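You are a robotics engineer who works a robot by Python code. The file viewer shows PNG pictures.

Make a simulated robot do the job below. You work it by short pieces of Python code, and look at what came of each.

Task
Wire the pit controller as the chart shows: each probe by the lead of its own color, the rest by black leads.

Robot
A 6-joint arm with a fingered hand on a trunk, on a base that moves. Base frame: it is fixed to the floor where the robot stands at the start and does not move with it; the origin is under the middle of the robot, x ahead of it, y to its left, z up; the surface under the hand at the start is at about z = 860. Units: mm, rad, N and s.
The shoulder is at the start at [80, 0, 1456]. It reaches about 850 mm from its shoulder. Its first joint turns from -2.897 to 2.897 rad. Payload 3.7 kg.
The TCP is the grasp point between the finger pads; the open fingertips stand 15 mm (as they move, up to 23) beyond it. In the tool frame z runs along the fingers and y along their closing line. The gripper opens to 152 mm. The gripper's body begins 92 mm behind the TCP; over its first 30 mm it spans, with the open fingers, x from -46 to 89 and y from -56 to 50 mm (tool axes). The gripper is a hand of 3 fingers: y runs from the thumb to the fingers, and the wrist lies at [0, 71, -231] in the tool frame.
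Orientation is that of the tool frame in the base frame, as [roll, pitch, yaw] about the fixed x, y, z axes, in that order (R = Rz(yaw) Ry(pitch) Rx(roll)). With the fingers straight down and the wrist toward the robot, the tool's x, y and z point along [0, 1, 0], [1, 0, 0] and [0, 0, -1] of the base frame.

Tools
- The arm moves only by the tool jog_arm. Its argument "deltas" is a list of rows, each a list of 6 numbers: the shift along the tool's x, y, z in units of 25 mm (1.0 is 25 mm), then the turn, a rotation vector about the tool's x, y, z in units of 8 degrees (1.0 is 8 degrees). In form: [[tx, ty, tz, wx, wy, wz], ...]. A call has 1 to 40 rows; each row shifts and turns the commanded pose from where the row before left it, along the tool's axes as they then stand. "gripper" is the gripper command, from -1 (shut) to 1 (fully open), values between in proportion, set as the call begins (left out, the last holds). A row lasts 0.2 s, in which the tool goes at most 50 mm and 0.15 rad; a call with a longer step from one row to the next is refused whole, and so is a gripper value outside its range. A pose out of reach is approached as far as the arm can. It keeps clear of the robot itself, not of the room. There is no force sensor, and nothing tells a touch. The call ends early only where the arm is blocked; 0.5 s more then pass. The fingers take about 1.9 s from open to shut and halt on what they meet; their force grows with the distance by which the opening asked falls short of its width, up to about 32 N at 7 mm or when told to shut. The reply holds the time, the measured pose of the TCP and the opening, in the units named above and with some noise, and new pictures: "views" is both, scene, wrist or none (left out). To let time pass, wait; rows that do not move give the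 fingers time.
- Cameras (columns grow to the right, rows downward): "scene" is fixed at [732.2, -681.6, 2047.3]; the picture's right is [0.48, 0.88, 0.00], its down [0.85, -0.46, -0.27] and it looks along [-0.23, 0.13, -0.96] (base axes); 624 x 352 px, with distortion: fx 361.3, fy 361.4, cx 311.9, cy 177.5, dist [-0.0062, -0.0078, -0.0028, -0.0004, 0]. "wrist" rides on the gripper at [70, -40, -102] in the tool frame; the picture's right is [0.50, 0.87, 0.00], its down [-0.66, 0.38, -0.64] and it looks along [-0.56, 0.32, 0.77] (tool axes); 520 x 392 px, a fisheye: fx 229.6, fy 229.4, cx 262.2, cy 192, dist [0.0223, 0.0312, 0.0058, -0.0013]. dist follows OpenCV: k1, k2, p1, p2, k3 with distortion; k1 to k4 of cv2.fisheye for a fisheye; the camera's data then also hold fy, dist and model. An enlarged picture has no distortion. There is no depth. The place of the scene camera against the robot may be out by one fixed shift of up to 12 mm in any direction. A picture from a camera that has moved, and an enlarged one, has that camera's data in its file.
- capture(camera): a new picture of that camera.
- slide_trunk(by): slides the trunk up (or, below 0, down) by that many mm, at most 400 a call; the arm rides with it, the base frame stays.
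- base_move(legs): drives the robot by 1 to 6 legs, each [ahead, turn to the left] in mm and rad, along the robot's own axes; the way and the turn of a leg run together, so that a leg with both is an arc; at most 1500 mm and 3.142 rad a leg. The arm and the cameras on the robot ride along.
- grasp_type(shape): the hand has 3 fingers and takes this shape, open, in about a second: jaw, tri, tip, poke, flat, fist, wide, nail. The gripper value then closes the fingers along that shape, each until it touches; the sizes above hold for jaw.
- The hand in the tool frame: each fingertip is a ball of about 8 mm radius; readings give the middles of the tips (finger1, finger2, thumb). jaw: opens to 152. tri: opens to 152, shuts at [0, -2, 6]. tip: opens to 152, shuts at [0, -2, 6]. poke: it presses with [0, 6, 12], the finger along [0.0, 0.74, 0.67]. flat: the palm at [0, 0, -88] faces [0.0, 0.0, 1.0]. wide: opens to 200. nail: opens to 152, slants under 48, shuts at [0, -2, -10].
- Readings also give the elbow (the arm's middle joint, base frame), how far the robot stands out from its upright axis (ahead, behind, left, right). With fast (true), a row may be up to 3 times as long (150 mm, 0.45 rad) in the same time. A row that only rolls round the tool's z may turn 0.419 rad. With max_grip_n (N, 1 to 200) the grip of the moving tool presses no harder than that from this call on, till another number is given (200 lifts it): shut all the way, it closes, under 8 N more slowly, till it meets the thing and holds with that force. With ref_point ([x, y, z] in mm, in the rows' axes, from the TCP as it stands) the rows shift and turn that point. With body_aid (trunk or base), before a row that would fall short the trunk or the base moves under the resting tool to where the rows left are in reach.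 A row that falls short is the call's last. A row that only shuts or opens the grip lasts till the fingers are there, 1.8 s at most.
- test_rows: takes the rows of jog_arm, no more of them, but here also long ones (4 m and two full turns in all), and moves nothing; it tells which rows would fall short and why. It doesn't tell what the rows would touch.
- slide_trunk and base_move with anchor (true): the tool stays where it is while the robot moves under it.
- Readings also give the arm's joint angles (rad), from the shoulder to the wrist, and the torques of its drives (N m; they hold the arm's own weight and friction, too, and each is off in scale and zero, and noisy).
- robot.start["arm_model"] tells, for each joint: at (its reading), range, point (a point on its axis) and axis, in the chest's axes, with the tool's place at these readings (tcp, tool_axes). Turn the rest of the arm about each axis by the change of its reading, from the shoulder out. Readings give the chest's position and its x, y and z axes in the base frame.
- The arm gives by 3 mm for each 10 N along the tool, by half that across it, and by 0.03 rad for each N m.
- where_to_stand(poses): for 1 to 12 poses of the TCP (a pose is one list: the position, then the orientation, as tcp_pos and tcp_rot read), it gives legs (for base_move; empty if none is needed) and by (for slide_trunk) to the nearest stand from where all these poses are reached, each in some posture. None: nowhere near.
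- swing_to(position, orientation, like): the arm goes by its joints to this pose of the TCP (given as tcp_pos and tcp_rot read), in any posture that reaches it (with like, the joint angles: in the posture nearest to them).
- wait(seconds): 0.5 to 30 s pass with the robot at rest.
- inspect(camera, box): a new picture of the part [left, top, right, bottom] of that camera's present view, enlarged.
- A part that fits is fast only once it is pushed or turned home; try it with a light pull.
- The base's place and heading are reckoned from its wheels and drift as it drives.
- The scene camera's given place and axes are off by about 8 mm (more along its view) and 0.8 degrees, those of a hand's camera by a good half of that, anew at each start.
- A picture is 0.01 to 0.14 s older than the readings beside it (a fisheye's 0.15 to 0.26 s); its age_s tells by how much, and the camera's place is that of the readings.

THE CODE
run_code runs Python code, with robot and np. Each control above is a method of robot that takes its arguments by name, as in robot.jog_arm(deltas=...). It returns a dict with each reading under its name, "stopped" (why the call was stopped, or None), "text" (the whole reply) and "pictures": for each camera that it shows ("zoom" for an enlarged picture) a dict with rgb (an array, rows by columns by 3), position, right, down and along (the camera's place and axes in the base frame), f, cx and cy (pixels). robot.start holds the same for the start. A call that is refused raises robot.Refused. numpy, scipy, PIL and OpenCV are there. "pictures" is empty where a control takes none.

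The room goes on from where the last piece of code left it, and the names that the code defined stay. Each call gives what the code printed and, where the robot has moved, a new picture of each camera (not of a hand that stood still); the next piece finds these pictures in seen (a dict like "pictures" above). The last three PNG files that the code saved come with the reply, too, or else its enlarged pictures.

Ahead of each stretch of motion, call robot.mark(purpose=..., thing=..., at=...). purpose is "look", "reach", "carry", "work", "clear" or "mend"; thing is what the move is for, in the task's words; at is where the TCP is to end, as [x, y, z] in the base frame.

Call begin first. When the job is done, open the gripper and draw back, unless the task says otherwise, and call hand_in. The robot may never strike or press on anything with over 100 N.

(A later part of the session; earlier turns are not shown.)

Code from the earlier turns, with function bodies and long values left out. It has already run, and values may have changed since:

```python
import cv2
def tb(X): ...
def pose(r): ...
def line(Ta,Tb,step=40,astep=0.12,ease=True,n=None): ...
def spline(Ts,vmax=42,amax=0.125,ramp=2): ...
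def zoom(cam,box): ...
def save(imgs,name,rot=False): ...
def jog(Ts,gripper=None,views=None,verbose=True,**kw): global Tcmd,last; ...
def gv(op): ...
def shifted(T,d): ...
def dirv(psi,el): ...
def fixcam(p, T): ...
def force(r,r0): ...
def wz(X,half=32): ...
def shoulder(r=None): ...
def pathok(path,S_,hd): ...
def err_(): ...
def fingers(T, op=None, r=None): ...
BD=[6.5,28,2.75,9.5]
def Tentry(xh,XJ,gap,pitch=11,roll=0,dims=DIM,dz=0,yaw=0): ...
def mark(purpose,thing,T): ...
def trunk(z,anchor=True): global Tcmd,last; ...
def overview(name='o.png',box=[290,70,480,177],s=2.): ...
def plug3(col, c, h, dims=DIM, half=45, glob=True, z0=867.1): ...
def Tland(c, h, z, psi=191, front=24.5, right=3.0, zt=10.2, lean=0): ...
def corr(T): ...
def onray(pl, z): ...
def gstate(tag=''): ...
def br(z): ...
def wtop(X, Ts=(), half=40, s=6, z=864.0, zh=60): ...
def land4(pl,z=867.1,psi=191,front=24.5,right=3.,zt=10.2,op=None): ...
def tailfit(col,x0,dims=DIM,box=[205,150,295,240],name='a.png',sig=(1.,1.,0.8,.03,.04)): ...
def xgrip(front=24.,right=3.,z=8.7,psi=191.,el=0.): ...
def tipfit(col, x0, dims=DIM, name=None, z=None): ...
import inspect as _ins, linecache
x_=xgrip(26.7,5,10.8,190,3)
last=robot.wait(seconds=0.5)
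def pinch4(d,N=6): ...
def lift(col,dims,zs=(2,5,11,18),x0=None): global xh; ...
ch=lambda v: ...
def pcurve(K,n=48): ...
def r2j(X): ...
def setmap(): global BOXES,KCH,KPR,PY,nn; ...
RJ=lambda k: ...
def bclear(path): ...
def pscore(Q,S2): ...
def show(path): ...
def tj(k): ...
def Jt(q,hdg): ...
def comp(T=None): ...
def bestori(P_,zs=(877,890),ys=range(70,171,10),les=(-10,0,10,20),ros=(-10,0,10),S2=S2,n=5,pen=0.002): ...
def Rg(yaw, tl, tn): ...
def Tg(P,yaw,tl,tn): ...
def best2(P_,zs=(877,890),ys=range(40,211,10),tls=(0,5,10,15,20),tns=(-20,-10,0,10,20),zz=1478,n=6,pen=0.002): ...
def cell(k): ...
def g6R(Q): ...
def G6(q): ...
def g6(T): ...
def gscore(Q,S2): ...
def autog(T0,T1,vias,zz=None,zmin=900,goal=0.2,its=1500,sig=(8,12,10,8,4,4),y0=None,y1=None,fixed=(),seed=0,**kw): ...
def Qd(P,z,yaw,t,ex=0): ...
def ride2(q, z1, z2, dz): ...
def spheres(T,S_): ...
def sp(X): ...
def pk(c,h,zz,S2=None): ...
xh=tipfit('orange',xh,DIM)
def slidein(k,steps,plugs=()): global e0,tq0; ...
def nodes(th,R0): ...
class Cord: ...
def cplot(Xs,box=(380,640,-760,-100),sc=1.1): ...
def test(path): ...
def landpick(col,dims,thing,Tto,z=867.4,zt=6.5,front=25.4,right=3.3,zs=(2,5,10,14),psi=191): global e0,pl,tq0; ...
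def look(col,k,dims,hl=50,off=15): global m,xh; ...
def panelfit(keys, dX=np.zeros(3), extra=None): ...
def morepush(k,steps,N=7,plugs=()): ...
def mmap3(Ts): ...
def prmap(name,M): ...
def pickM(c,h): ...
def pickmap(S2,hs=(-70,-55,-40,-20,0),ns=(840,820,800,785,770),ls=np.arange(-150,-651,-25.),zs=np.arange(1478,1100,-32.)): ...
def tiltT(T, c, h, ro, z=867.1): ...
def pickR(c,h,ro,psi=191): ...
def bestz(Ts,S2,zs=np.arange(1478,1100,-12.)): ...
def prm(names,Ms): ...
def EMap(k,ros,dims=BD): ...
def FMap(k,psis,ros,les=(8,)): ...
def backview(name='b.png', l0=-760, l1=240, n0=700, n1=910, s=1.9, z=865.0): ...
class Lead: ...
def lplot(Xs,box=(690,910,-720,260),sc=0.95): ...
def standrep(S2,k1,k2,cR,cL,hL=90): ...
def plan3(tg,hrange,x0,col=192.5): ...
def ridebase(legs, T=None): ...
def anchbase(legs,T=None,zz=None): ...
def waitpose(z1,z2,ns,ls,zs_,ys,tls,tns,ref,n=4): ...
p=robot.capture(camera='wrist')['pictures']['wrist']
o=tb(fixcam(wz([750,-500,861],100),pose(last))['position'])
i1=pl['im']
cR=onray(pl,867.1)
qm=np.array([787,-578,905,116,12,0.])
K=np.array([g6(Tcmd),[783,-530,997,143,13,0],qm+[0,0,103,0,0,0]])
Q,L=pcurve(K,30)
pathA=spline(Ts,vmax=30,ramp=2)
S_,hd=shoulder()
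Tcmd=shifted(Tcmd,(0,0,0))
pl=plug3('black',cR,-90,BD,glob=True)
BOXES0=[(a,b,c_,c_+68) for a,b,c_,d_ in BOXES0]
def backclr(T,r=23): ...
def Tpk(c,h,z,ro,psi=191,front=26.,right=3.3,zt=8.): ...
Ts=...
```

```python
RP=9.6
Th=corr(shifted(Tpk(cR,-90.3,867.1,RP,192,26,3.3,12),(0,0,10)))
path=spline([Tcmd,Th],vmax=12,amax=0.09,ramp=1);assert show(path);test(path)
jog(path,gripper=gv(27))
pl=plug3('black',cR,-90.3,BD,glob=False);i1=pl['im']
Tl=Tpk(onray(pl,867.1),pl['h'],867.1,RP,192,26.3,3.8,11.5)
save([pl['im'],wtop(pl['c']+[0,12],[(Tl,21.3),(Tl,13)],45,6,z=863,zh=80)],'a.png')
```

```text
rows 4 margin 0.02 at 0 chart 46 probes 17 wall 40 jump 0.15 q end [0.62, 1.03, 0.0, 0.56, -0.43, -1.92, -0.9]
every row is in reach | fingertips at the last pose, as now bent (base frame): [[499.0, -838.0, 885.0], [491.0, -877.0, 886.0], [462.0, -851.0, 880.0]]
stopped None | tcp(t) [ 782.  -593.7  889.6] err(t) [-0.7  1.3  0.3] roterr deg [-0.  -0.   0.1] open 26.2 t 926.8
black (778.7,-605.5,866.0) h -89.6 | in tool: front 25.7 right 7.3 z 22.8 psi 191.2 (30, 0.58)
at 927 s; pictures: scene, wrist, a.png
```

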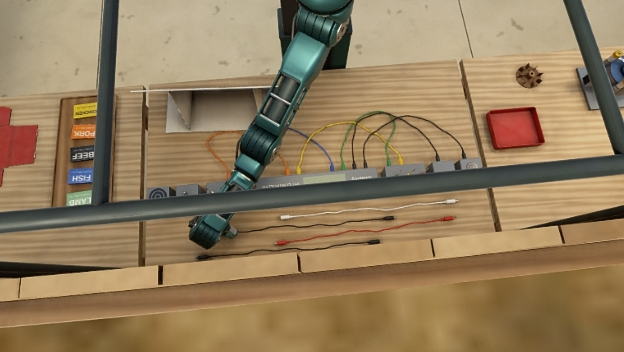

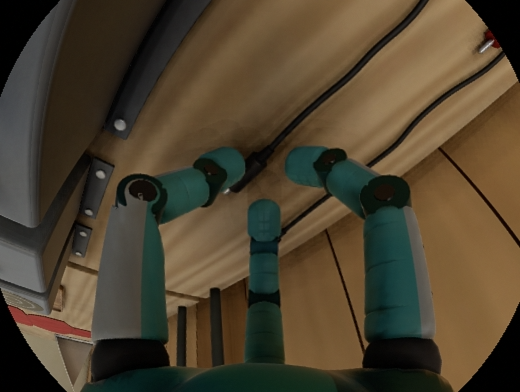

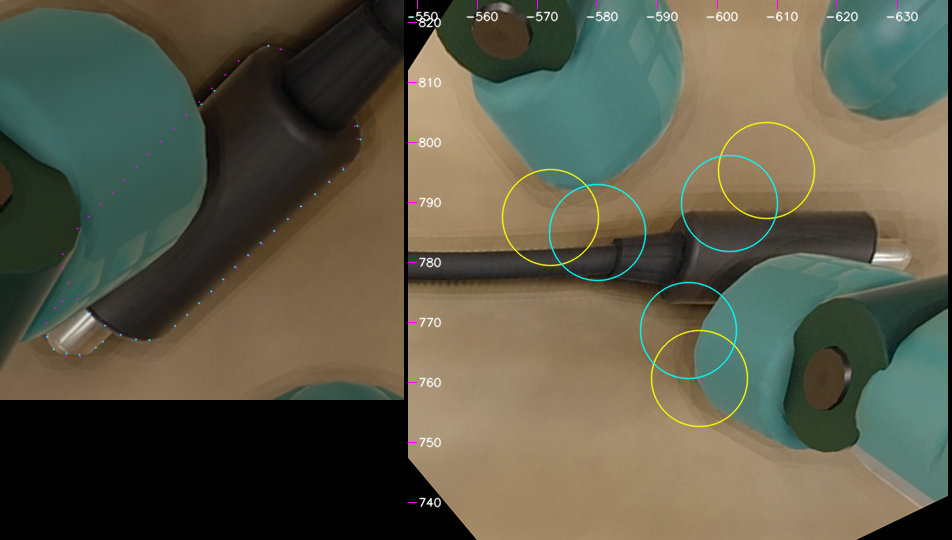

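```python
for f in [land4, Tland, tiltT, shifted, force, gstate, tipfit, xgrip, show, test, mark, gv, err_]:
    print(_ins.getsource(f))
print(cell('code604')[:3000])
save([robot.capture(camera='wrist')['pictures']['wrist']['rgb']],'a.png')
```

```text
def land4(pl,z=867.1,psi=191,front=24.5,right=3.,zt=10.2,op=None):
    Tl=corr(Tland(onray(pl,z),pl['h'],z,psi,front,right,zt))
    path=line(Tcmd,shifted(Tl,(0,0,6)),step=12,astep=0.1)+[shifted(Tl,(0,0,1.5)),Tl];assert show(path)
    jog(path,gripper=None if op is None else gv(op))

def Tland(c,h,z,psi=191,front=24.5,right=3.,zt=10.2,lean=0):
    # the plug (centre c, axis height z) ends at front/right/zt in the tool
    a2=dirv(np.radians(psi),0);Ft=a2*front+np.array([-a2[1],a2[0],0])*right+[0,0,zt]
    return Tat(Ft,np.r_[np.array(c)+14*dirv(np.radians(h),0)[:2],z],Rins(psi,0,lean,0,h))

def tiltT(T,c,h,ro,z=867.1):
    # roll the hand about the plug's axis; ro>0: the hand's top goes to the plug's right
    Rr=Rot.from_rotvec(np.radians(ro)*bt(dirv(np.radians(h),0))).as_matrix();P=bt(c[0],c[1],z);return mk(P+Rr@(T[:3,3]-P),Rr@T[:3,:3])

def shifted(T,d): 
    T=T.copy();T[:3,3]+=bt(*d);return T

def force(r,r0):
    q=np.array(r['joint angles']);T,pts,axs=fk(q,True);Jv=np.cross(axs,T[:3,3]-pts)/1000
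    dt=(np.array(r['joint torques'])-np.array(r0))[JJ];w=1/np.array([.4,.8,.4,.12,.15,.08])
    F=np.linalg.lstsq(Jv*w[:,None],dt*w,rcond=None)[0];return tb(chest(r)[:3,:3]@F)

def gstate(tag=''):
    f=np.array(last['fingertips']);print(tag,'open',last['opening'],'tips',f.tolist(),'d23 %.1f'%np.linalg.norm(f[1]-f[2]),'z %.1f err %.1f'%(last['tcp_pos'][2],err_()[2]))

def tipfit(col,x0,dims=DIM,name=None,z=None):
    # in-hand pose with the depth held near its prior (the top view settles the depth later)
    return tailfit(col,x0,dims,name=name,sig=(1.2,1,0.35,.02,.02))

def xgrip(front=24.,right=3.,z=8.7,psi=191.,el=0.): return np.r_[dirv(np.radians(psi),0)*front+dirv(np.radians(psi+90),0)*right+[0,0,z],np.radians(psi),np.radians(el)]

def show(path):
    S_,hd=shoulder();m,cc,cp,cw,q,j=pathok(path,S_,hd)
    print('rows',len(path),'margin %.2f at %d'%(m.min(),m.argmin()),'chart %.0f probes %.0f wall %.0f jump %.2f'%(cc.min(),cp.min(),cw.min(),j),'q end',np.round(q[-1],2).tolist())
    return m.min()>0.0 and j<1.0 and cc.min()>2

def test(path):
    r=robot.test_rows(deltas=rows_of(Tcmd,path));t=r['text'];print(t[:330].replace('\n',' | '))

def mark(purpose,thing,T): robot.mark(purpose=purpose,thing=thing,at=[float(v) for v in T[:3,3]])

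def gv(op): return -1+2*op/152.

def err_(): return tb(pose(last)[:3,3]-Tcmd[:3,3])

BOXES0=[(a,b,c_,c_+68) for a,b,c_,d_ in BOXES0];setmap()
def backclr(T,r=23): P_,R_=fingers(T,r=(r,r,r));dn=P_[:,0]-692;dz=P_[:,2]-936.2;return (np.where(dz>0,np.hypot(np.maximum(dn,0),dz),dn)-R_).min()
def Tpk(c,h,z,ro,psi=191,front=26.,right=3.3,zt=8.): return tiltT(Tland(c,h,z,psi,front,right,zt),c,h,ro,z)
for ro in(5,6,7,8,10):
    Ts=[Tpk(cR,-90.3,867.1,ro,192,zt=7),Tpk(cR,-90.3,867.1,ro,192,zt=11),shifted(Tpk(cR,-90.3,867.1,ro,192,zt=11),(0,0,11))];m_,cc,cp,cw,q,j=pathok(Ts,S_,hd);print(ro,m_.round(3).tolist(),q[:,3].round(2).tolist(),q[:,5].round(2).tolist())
at 927 s; pictures: a.png
```

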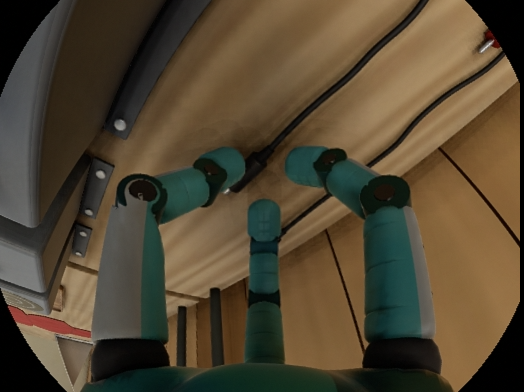

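```python
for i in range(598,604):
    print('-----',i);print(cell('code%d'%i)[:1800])
print(pl['c'],pl['z'],pl['h'],RP,cR)
save([overview()] if False else [robot.capture(camera='scene')['pictures']['scene']['rgb']],'a.png')
```

```text
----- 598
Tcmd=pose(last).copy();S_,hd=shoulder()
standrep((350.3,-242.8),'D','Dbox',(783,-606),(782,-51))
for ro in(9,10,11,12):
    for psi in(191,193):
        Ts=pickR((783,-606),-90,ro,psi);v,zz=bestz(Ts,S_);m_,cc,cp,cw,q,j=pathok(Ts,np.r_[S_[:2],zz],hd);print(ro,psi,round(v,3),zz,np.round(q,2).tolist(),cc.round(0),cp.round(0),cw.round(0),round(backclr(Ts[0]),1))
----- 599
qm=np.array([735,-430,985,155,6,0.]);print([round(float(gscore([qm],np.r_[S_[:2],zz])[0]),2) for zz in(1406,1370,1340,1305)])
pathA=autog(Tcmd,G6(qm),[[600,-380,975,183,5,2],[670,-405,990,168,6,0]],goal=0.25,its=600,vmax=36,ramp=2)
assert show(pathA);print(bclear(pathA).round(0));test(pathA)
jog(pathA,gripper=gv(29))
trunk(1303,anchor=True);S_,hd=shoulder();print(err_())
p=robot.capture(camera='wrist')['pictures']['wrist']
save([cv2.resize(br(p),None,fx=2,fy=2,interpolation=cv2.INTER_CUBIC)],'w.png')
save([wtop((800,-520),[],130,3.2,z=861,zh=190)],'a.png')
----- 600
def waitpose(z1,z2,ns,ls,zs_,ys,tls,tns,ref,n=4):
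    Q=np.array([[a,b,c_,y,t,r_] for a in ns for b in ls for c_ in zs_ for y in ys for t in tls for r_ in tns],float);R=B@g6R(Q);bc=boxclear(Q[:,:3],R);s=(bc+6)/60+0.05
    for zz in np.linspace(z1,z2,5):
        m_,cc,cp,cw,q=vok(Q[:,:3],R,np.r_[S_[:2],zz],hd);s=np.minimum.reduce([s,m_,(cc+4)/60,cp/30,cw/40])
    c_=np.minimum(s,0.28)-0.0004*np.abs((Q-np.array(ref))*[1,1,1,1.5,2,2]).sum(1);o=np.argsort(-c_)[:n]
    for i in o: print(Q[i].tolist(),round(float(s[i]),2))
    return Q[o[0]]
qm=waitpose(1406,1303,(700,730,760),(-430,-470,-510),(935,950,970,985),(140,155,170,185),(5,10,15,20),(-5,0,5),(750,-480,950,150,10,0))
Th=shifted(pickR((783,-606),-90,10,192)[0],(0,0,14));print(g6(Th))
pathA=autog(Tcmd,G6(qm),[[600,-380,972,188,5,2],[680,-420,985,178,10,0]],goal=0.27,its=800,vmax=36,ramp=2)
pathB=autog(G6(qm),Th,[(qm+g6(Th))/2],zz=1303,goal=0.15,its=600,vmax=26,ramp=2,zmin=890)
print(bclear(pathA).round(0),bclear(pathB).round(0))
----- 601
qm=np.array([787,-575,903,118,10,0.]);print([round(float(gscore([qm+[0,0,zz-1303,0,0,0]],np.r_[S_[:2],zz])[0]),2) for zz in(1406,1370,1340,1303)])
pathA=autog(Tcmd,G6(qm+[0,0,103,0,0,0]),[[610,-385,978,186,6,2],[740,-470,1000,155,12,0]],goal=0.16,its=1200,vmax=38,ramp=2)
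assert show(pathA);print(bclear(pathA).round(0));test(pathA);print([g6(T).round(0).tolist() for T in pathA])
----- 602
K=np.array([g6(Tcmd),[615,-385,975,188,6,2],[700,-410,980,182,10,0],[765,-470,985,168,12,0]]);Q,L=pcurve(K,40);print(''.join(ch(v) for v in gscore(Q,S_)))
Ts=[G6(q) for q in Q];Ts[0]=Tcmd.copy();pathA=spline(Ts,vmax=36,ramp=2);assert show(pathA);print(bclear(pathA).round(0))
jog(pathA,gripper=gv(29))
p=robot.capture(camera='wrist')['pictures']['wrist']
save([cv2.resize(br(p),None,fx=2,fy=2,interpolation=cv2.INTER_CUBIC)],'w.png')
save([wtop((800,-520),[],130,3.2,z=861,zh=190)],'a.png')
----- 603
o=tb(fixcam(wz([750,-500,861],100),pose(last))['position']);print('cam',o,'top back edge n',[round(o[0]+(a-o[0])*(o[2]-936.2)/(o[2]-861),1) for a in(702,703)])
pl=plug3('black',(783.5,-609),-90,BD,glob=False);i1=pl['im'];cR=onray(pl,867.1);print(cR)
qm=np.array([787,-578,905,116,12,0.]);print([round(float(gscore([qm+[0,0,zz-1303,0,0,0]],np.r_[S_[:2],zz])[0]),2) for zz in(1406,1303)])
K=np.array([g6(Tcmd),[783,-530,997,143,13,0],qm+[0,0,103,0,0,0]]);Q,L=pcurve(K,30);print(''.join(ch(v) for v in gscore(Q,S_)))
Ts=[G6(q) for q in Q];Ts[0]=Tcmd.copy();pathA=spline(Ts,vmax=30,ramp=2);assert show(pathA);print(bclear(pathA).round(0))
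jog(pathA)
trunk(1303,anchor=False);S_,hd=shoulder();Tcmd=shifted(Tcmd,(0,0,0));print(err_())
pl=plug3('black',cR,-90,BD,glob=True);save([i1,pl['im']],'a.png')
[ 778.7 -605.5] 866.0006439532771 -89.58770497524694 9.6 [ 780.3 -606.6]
at 927 s; pictures: a.png
```

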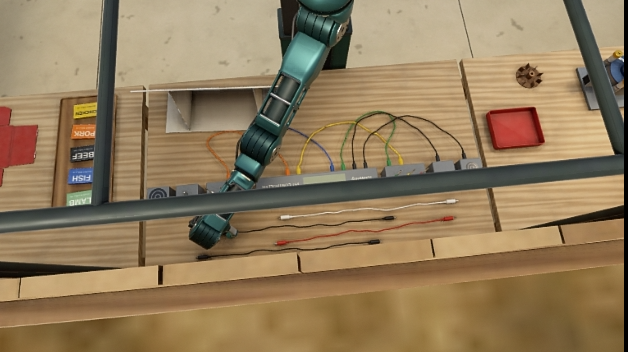

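```python
print(err_(),g6(Tcmd).round(1),g6(pose(last)).round(1))
pl=plug3('black',cR,-90,BD,glob=False);c_=onray(pl,867.1);print(c_)
for ro in(9.6,10.5):
  for psi in(191,192):
    Ts=[Tpk(c_,pl['h'],867.1,ro,psi,26.3,3.6,zt) for zt in(11.5,8.5)];Ts.append(shifted(Ts[-1],(0,0,8)));m_,cc,cp,cw,q,j=pathok(Ts,S_,hd);print(ro,psi,m_.round(3).tolist(),[round(backclr(T),1) for T in Ts],g6(Ts[0]).round(1))
save([pl['im']],'a.png')
```

```text
[-0.7  1.3  0.3] [ 782.7 -595.1  889.3  101.5    9.5   -0. ] [ 782.  -593.7  889.6  101.6    9.5   -0. ]
black (778.9,-605.6,865.8) h -90.1 | in tool: front 25.8 right 7.0 z 23.0 psi 191.7 (31, 0.94)
[ 778.1 -604.8]
9.6 191 [0.097, 0.115, 0.078] [np.float64(15.8), np.float64(16.3), np.float64(16.3)] [ 779.8 -592.5  879.   100.9    9.6   -0. ]
9.6 192 [0.097, 0.114, 0.078] [np.float64(16.0), np.float64(16.5), np.float64(16.5)] [ 779.8 -592.5  879.   101.9    9.6   -0. ]
10.5 191 [0.08, 0.097, 0.063] [np.float64(15.1), np.float64(15.6), np.float64(15.6)] [ 779.6 -592.5  879.1  100.9   10.5   -0. ]
10.5 192 [0.082, 0.097, 0.064] [np.float64(15.3), np.float64(15.8), np.float64(15.8)] [ 779.6 -592.5  879.1  101.9   10.5   -0. ]
at 927 s; pictures: a.png
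```

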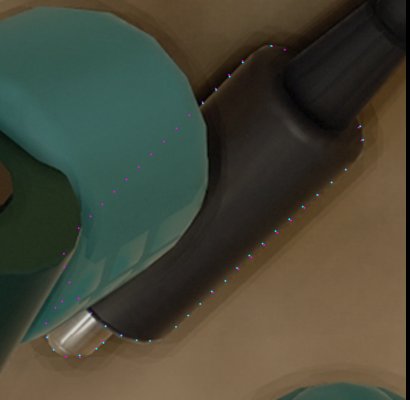

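```python
tq0=last['joint torques'];e0=err_()
Tl=corr(Tpk(c_,-90,867.1,9.6,191.5,26.3,3.6,11.8))
path=line(Tcmd,shifted(Tl,(0,0,5)),step=12,astep=0.1)+[shifted(Tl,(0,0,1.5)),Tl];assert show(path)
jog(path);print(force(last,tq0),err_()-e0)
pl=plug3('black',c_,-90,BD,glob=False);save([pl['im']],'a.png');gstate()
```

```text
rows 3 margin 0.09 at 0 chart 62 probes 26 wall 43 jump 0.02 q end [0.62, 1.02, 0.0, 0.55, -0.43, -1.9, -0.89]
stopped None | tcp(t) [ 779.  -593.2  880.1] err(t) [-1.5  0.6  1.1] roterr deg [-0.1  0.1  0.3] open 26.2 t 927.6
[ 0.1  0.  -2.8] [-0.8 -0.7  0.8]
black (778.7,-605.8,865.8) h -90.1 | in tool: front 26.6 right 2.6 z 14.1 psi 191.8 (42, 0.23)
 open 26.2 tips [[18.4, 10.1, 6.1], [-19.4, 10.9, 6.3], [-0.1, -21.7, 5.9]] d23 37.9 z 880.1 err 1.1
at 928 s; pictures: scene, wrist, a.png
```

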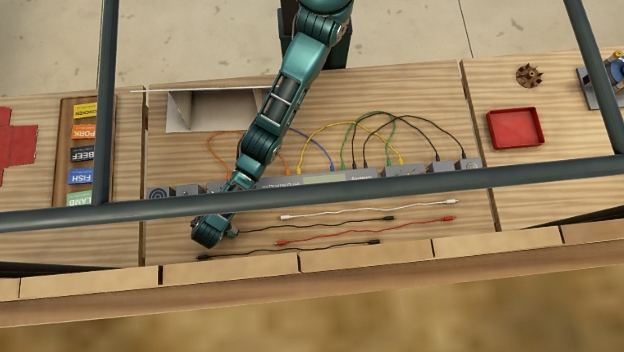

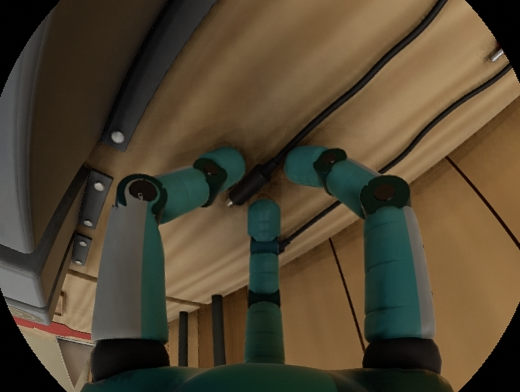

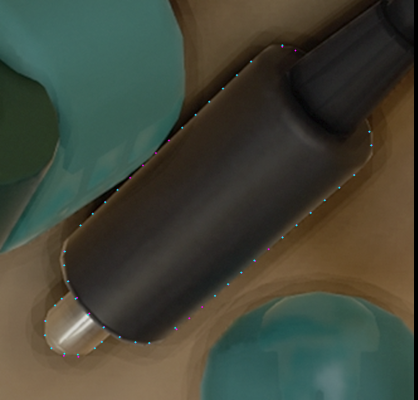

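```python
hits=[]
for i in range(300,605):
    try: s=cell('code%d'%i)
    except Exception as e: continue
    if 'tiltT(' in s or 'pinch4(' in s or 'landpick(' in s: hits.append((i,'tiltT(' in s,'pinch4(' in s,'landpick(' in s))
print(hits)
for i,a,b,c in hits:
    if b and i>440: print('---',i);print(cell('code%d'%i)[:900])
```

```text
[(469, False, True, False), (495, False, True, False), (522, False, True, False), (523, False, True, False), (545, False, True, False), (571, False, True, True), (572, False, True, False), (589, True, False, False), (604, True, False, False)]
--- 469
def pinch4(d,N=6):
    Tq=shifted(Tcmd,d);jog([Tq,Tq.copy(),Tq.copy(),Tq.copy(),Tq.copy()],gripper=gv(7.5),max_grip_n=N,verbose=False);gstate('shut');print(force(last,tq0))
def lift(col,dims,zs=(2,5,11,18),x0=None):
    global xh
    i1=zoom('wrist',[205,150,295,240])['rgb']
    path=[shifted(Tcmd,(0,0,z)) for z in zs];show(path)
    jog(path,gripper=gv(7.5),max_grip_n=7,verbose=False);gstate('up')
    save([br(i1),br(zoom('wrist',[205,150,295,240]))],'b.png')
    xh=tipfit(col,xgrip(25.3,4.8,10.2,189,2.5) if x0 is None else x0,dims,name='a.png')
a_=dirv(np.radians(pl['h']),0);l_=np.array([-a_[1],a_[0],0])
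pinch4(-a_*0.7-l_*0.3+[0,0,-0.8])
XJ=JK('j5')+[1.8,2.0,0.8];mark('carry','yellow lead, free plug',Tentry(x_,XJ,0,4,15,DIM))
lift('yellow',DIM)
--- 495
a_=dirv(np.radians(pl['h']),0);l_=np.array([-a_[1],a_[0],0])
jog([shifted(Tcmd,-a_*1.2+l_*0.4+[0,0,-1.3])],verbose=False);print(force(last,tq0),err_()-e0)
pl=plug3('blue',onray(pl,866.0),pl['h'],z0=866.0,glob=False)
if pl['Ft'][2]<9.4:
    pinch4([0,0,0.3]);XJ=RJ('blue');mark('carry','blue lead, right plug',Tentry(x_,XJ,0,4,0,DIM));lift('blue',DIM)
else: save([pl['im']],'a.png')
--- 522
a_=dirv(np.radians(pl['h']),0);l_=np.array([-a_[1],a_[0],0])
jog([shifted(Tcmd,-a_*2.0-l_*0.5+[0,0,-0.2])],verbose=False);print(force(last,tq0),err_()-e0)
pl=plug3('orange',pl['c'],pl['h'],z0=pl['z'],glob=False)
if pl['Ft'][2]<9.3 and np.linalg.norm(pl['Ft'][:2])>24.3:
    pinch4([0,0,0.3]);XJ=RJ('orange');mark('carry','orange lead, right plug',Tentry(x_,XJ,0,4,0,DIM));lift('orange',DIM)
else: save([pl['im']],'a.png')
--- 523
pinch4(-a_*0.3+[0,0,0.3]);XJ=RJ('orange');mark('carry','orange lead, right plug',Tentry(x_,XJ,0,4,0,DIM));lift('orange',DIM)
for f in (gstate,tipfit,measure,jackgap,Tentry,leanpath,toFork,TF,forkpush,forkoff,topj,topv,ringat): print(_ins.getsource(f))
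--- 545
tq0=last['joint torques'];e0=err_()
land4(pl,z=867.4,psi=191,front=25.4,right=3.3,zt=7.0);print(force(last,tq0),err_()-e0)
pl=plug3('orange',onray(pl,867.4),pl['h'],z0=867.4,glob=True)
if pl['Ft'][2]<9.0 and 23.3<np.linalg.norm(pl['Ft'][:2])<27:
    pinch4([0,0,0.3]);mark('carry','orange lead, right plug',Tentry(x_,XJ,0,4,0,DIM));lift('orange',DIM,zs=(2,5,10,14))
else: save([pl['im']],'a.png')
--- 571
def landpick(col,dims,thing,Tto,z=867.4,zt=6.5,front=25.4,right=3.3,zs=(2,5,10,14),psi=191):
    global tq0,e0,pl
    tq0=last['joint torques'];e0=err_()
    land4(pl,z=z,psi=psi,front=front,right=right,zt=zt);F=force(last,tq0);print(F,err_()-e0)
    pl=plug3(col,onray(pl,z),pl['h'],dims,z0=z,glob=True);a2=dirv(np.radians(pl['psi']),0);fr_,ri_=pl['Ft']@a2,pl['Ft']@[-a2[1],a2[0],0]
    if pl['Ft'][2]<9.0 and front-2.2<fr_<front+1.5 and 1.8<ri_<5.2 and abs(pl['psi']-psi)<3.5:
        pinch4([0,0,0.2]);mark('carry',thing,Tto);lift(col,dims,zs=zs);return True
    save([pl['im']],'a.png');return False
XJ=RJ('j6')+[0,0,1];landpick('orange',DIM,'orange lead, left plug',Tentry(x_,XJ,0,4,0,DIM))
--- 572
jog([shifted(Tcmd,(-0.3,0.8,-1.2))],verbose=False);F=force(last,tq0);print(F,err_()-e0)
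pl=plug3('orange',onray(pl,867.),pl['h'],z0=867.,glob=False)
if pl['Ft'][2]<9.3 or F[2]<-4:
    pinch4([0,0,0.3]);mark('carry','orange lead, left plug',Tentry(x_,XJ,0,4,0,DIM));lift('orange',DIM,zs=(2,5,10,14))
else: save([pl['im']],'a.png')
at 928 s; pictures: none, as the robot has not moved
```

```python
tq1=last['joint torques'];e1=err_()
jog([shifted(Tcmd,(1.0,0.1,-2.0)),shifted(Tcmd,(1.5,0.1,-3.4))]);print(force(last,tq0),force(last,tq1),err_()-e1)
pl=plug3('black',c_,-90,BD,glob=False,z0=866);save([pl['im']],'a.png');gstate()
```

```text
stopped None | tcp(t) [ 780.4 -594.2  880.1] err(t) [-1.5 -0.5  4.5] roterr deg [-0.3  0.1  0.2] open 26.9 t 928.1
[ 1.3  1.3 -4.8] [ 1.2  1.3 -2. ] [-0.1 -1.1  3.4]
black (780.1,-606.6,867.0) h -90.1 | in tool: front 26.3 right 2.4 z 13.0 psi 191.7 (43, 0.23)
 open 26.9 tips [[18.4, 10.1, 6.1], [-19.4, 10.9, 6.3], [0.5, -21.0, 6.2]] d23 37.6 z 880.1 err 4.5
at 928 s; pictures: scene, wrist, a.png
```

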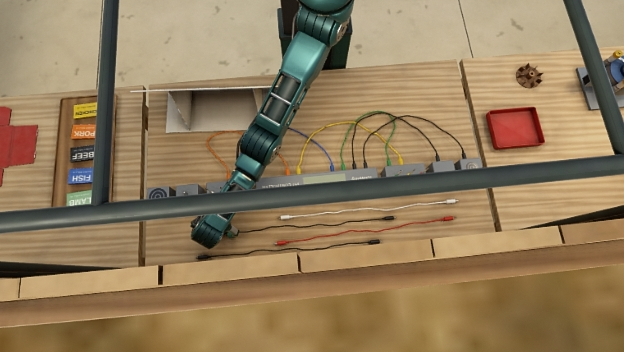

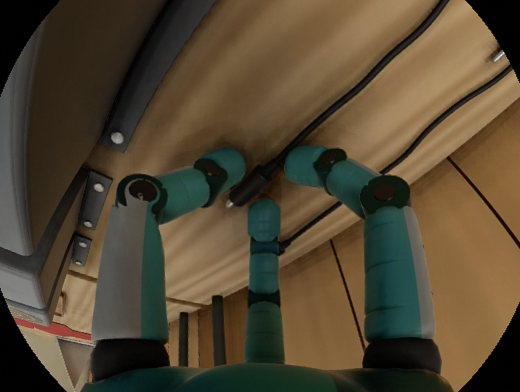

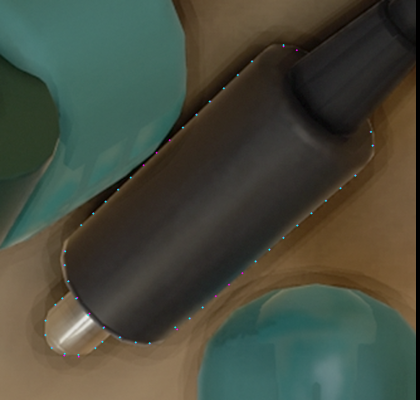

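```python
for c0 in[(779,-605),(765,-600),(765,-585)]:
  print(c0)
  for h in(-90,-80,-70,-60,-50,-40):
    out=[]
    for ro in(0,2,4,6,8):
        Ts=[Tpk(c0,h,867.1,ro,191.5,26.3,3.3,9.)];m_,cc,cp,cw,q,j=pathok(Ts,S_,hd);v,zz=bestz(Ts,S_);out.append('%5.2f/%5.2f@%4d b%2.0f p%2.0f'%(m_[0],v,zz,backclr(Ts[0]),cp[0]))
    print(h,' | '.join(out))
```

```text
(779, -605)
-90 -9.00/-0.10@1166 b25 p45 | -9.00/-0.03@1214 b23 p41 | -9.00/-0.02@1238 b21 p37 | -9.00/ 0.03@1274 b20 p33 | -0.02/ 0.07@1286 b18 p29
-80 -9.00/ 0.02@1226 b25 p34 | -9.00/ 0.05@1250 b24 p30 | -9.00/ 0.10@1274 b22 p27 |  0.03/ 0.12@1286 b20 p23 |  0.16/ 0.15@1310 b19 p20
-70 -9.00/ 0.12@1262 b27 p26 | -0.07/ 0.13@1274 b26 p22 |  0.13/ 0.17@1298 b24 p18 |  0.20/ 0.20@1310 b23 p14 |  0.18/ 0.22@1322 b21 p10
-60  0.16/ 0.21@1286 b31 p16 |  0.25/ 0.24@1298 b30 p13 |  0.24/ 0.27@1310 b28 p 9 |  0.23/ 0.20@1334 b27 p 6 |  0.23/ 0.11@1346 b25 p 3
-50  0.30/ 0.32@1310 b36 p13 |  0.29/ 0.32@1322 b35 p11 |  0.29/ 0.33@1322 b33 p10 |  0.29/ 0.20@1346 b32 p 6 |  0.29/ 0.09@1370 b31 p 3
-40  0.36/ 0.33@1334 b40 p10 |  0.35/ 0.22@1358 b39 p 7 |  0.35/ 0.12@1370 b37 p 4 |  0.35/ 0.04@1382 b36 p 1 |  0.35/-0.01@1394 b35 p-0
(765, -600)
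-90 -9.00/-0.06@1238 b11 p32 | -9.00/ 0.01@1274 b 9 p27 | -0.07/ 0.03@1286 b 7 p23 |  0.06/ 0.10@1310 b 6 p19 |  0.03/ 0.11@1322 b 4 p16
-80 -9.00/ 0.05@1274 b11 p20 |  0.06/ 0.11@1298 b10 p16 |  0.10/ 0.13@1310 b 8 p12 |  0.08/ 0.15@1322 b 6 p 8 |  0.06/ 0.17@1334 b 5 p 5
-70  0.16/ 0.14@1310 b13 p14 |  0.14/ 0.17@1322 b12 p11 |  0.13/ 0.20@1322 b10 p 7 |  0.12/ 0.10@1358 b 9 p 3 |  0.11/-0.01@1370 b 7 p-0
-60  0.19/ 0.10@1346 b17 p 3 |  0.18/-0.04@1358 b16 p-1 |  0.18/-0.17@1370 b14 p-5 |  0.17/-0.28@1382 b13 p-8 |  0.17/-0.36@1394 b11 p-11
-50  0.24/-0.05@1382 b22 p-1 |  0.24/-0.11@1382 b21 p-3 |  0.24/-0.14@1394 b19 p-4 |  0.24/-0.14@1406 b18 p-4 |  0.24/-0.15@1406 b17 p-5
-40  0.31/-0.05@1406 b26 p-1 |  0.31/-0.18@1406 b25 p-6 |  0.31/-0.31@1418 b23 p-9 |  0.31/-0.41@1418 b22 p-12 |  0.31/-0.47@1418 b21 p-14
(765, -585)
-90 -9.00/-0.00@1274 b11 p34 | -0.02/ 0.04@1298 b 9 p30 |  0.02/ 0.05@1310 b 7 p27 | -0.01/ 0.11@1334 b 6 p23 | -0.03/ 0.15@1346 b 4 p20
-80  0.09/ 0.07@1298 b11 p20 |  0.05/ 0.10@1322 b10 p16 |  0.03/ 0.16@1334 b 8 p12 |  0.02/ 0.19@1346 b 6 p 8 |  0.01/ 0.14@1358 b 5 p 4
-70  0.09/ 0.17@1322 b13 p 9 |  0.08/ 0.18@1334 b12 p 5 |  0.07/ 0.06@1358 b10 p 2 |  0.07/-0.04@1382 b 9 p-1 |  0.06/-0.12@1394 b 7 p-4
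-60  0.14/ 0.21@1346 b17 p 6 |  0.13/ 0.15@1370 b16 p 4 |  0.13/ 0.03@1382 b14 p 1 |  0.13/-0.10@1394 b13 p-3 |  0.13/-0.21@1406 b11 p-6
-50  0.20/-0.08@1394 b22 p-2 |  0.20/-0.21@1406 b21 p-6 |  0.20/-0.32@1406 b19 p-10 |  0.20/-0.41@1418 b18 p-12 |  0.20/-0.45@1418 b17 p-14
-40  0.27/-0.12@1418 b26 p-4 |  0.27/-0.15@1418 b25 p-4 |  0.27/-0.14@1430 b23 p-4 |  0.27/-0.12@1430 b22 p-4 |  0.27/-0.24@1430 b21 p-7
at 928 s; pictures: none, as the robot has not moved
```

```python
Tq=shifted(Tcmd,(-0.8,0,1.6));jog([Tq]+[Tq.copy() for _ in range(4)],gripper=gv(7.5),max_grip_n=4,verbose=False);gstate('shut');print(force(last,tq0),err_())
pl=plug3('black',c_,-90,BD,glob=False,z0=866.5);save([pl['im'],br(zoom('wrist',[205,135,305,240]))],'a.png')
```

```text
shut open 10.6 tips [[11.2, 7.3, 4.9], [-10.5, 5.4, 5.9], [-0.2, -13.9, 7.3]] d23 21.9 z 878.1 err 0.9
[-1.   0.6 -3.6] [0.8 0.  0.9]
black (777.5,-604.6,866.6) h -92.2 | in tool: front 25.1 right 5.8 z 10.6 psi 193.9 (5, 0.06)
at 929 s; pictures: scene, wrist, a.png
```

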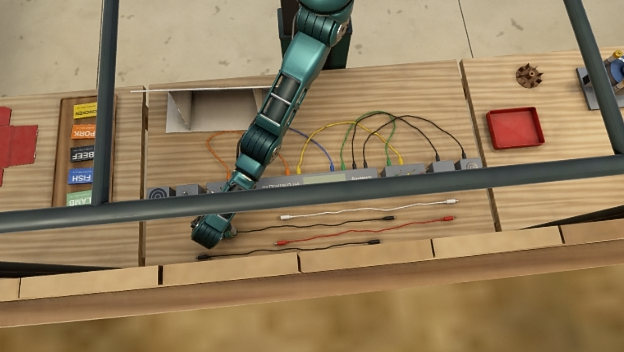

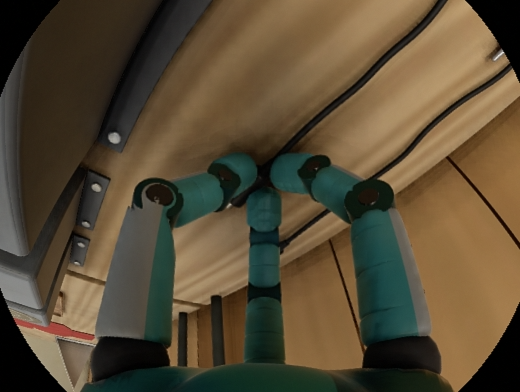

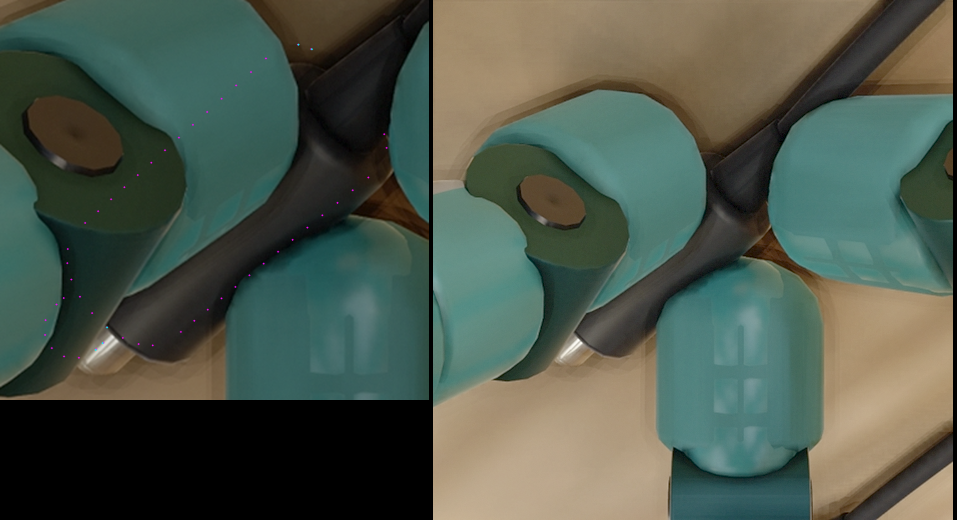

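```python
rr=[robot.wait(seconds=0.5) for _ in range(3)]
for r in rr: print(tb(np.array(r['tcp_pos'])),r['opening'],r['fingertips'],force(r,tq0))
last=rr[-1]
xg=tailfit('black',xgrip(25.3,4.,12.5,192,0),BD,name='a.png',sig=(1.5,1.5,2.5,.04,.02))
```

```text
[ 781.9 -593.7  878.1] 10.6 [[11.6, 5.3, 5.6], [-10.5, 5.4, 5.9], [-0.2, -13.9, 7.3]] [-1.   0.1 -4.2]
[ 781.9 -593.7  878.1] 10.6 [[11.6, 5.3, 5.6], [-10.5, 5.4, 5.9], [-0.2, -13.9, 7.3]] [-0.9  0.2 -4.3]
[ 781.9 -593.7  878.1] 10.6 [[11.6, 5.3, 5.6], [-10.5, 5.4, 5.9], [-0.2, -13.9, 7.3]] [-0.9  0.3 -4.4]
front 26.4 right 3.8 z 11.7 psi 192.0 el -0.2 (13, 0.2) tip [-34.4 -11.1  11.6]
at 931 s; pictures: scene, wrist, a.png
```

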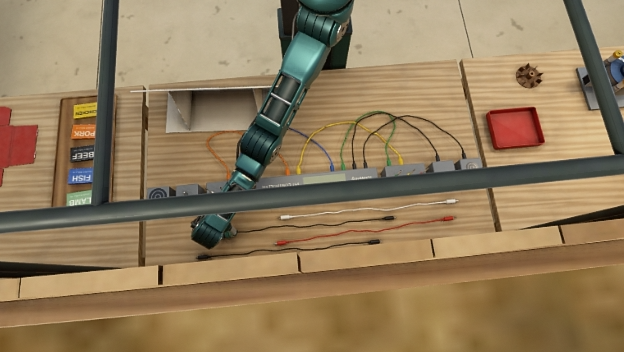

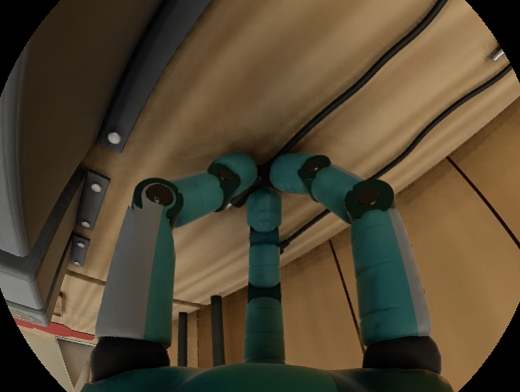

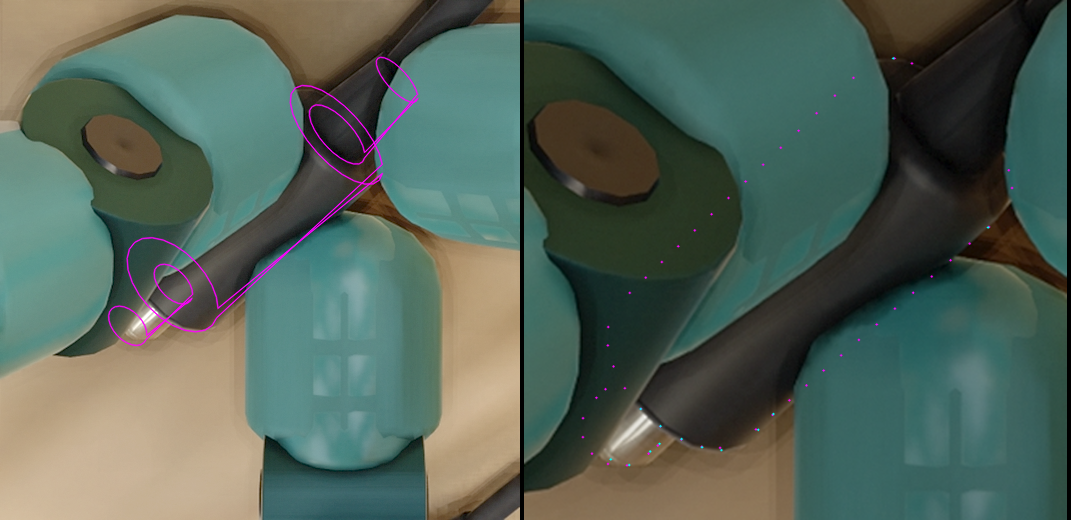

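```python
Tm=pose(last);Fw=tb(Tm[:3,:3]@xg[:3]+Tm[:3,3]);aw=tb(Tm[:3,:3]@dirv(xg[3],xg[4]));cw_=Fw-14*aw;h0=np.degrees(np.arctan2(aw[1],aw[0]));print(cw_,h0)
zc=cw_[2]
K=[(-80,8.2,11.7),(-70,4.8,11.7),(-58,0,11.7)]
Ts=[Tcmd.copy()]+[corr(Tpk(cw_[:2],h,zc+0.6,ro,192,26.4,3.8,zt)) for h,ro,zt in K]
path=spline(Ts,vmax=10,amax=0.085,ramp=2);assert show(path);test(path);print([round(backclr(T)) for T in path])
robot.mark(purpose='reach',thing='black lead for DAMPER, right plug',at=[float(v) for v in path[-1][:3,3]])
jog(path,gripper=gv(7.5),max_grip_n=4);gstate();print(force(last,tq0))
xg=tailfit('black',xg,BD,name='a.png',sig=(1.5,1.5,1.5,.05,.02))
```

```text
[ 780.  -606.1  865.9] -90.4347399238814
rows 9 margin 0.13 at 0 chart 61 probes 15 wall 26 jump 0.09 q end [0.56, 0.98, 0.0, 0.59, -0.68, -1.73, -1.39]
every row is in reach | fingertips at the last pose, as now bent (base frame): [[480.0, -839.0, 872.0], [487.0, -859.0, 871.0], [465.0, -856.0, 870.0]]
[17, 18, 19, 21, 23, 26, 29, 32, 33]
stopped None | tcp(t) [ 776.  -593.5  879. ] err(t) [0.1 0.1 1.6] roterr deg [0.1 0.1 0. ] open 10.7 t 933.0
 open 10.7 tips [[11.6, 5.3, 5.6], [-10.1, 6.4, 5.0], [-0.2, -13.9, 7.3]] d23 22.7 z 879.0 err 1.6
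[-1.6 -0.5 -2.9]
front 27.1 right 1.6 z 11.8 psi 199.1 el -0.5 (5, 0.23) tip [-34.1 -13.5  11.7]
at 933 s; pictures: scene, wrist, a.png
```

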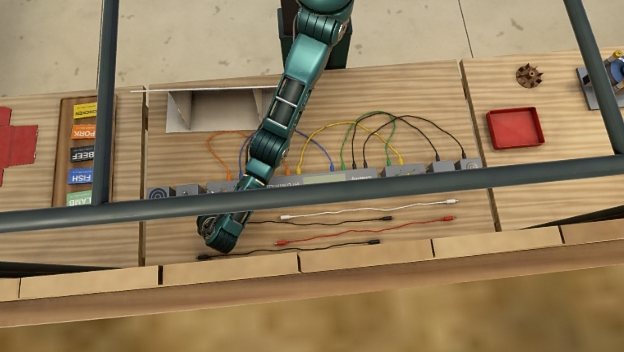

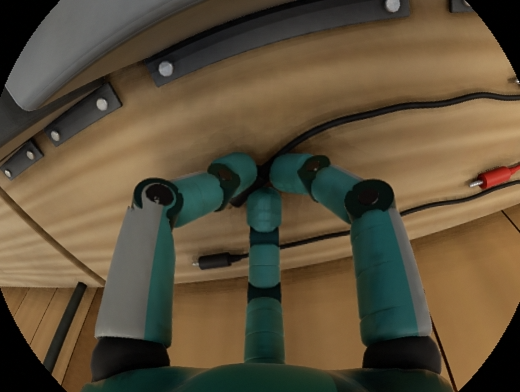

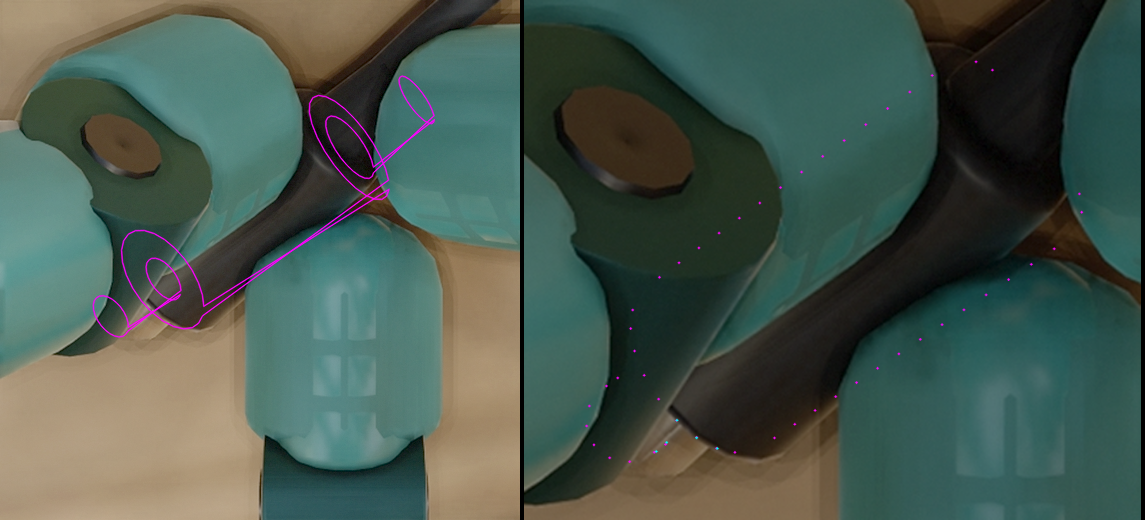

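```python
T0=Tcmd.copy();jog([shifted(T0,(0,0,-0.3)),shifted(T0,(0,0,-2)),shifted(T0,(0,0,-3.6))],gripper=gv(16.5),max_grip_n=4);gstate();print(force(last,tq0))
pl=plug3('black',cw_[:2],-60,BD,glob=False,z0=866.5);save([pl['im'],br(zoom('wrist',[205,135,305,240]))],'a.png')
```

```text
stopped None | tcp(t) [ 775.6 -592.8  876.4] err(t) [-0.3  0.8  2.6] roterr deg [ 0.   0.3 -0. ] open 17.1 t 934.6
 open 17.1 tips [[12.8, 8.1, 5.8], [-12.3, 8.1, 5.6], [0.1, -17.0, 5.6]] d23 28.0 z 876.4 err 2.6
[ 0.3 -0.9 -5.5]
black (779.0,-606.0,867.0) h -57.2 | in tool: front 27.0 right 4.3 z 9.4 psi 191.0 (24, 0.38)
at 935 s; pictures: scene, wrist, a.png
```

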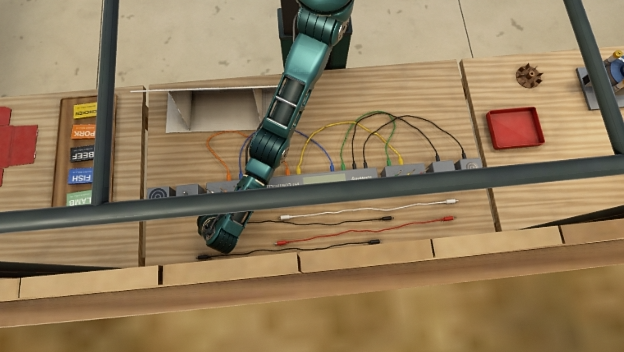

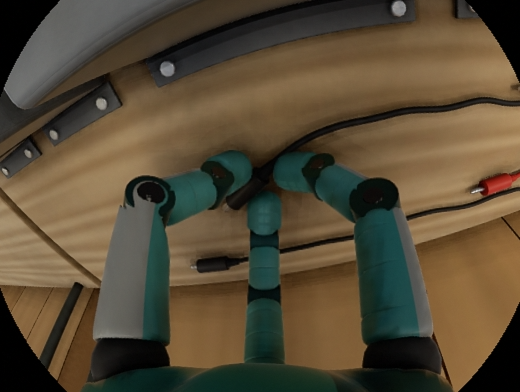

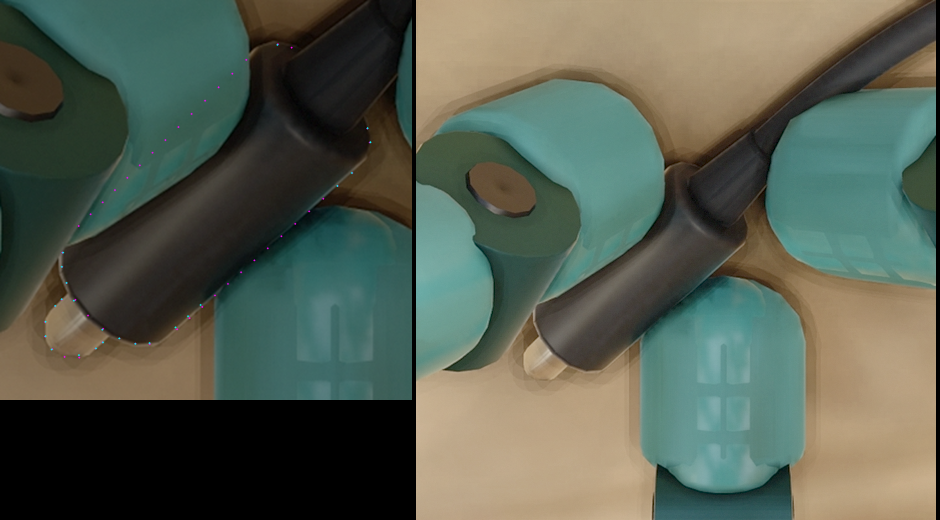

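```python
a_=dirv(np.radians(pl['h']),0)
jog([shifted(Tcmd,a_*0.6+[0,0,-0.8])],verbose=False);print(force(last,tq0))
pinch4([0,0,0.2]);XJ=RJ('D');print(XJ);mark('carry','black lead for DAMPER, right plug',Tentry(x_,XJ,0,4,16,BD));lift('black',BD,zs=(2,5,10,15),x0=xgrip(26.3,4.5,10,190,2))
```

```text
[ 1.7 -1.4 -7.5]
shut open 13.7 tips [[9.2, 4.6, 3.7], [-10.1, 6.0, 3.9], [-0.1, -15.2, 7.6]] d23 23.7 z 875.8 err 2.6
[ 0.4 -1.3 -7.3]
[ 625.4 -409.3  900.3]
rows 4 margin 0.15 at 0 chart 65 probes 16 wall 26 jump 0.03 q end [0.56, 0.99, 0.0, 0.62, -0.69, -1.75, -1.41]
up open 12.7 tips [[7.0, 5.3, 4.0], [-8.4, 5.3, 3.9], [0.5, -15.8, 6.1]] d23 23.0 z 888.1 err -0.1
front 26.3 right 5.9 z 11.6 psi 187.7 el 1.9 (17, 0.41) tip [-34.7 -10.7  11.9]
at 938 s; pictures: scene, wrist, b.png, a.png
```

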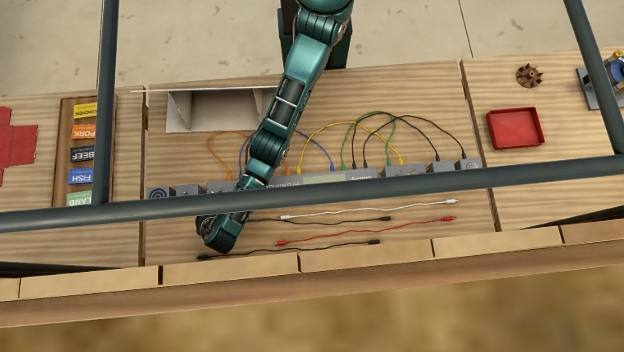

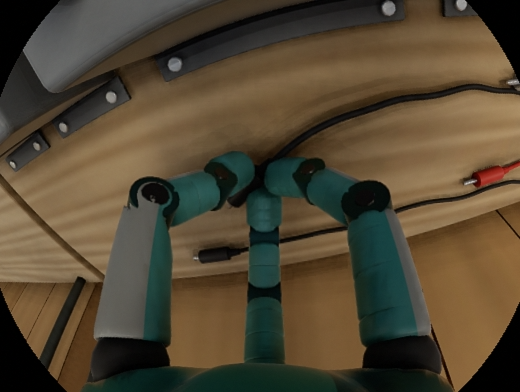

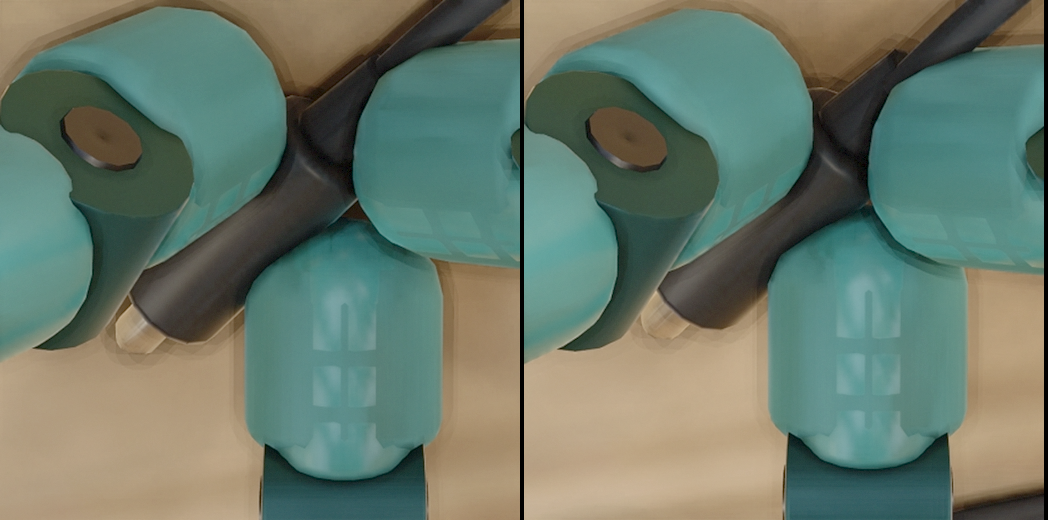

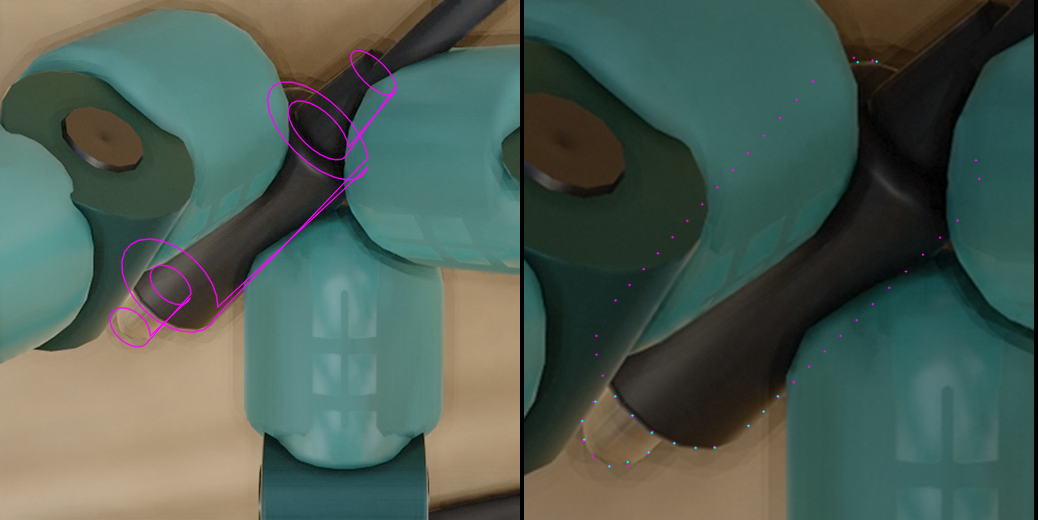

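```python
i0=zoom('wrist',[205,150,295,240])['rgb']
last=robot.wait(seconds=1.5);gstate()
x2=tailfit('black',xh,BD,name=None,sig=(1.2,1,1.2,.02,.02))
i1=zoom('wrist',[205,150,295,240])['rgb']
save([br(i0),br(i1),np.clip(np.abs(i0.astype(int)-i1)*5,0,255).astype(np.uint8)],'a.png')
import re
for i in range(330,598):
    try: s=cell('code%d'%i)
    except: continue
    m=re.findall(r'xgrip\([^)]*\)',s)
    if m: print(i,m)
```

```text
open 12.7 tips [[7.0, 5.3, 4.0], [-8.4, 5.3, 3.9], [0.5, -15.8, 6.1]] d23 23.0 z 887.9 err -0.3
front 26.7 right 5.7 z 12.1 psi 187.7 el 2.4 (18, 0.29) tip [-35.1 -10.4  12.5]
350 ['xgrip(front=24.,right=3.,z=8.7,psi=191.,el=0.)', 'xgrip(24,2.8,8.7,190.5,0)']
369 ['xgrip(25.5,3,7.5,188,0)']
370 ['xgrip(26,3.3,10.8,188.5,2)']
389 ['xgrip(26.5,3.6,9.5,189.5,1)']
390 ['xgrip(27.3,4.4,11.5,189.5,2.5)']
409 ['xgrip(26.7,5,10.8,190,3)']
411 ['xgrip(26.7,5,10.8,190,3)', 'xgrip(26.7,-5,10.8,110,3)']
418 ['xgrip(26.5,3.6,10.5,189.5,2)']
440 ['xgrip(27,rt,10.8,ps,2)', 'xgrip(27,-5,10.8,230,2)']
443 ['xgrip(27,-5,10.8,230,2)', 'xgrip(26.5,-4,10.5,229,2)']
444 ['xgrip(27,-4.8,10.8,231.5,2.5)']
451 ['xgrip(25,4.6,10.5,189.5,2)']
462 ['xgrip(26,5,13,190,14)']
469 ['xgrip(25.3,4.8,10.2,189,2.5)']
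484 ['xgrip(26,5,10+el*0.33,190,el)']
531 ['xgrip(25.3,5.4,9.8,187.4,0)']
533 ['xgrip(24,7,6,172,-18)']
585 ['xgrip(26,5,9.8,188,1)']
at 939 s; pictures: scene, wrist, a.png
```

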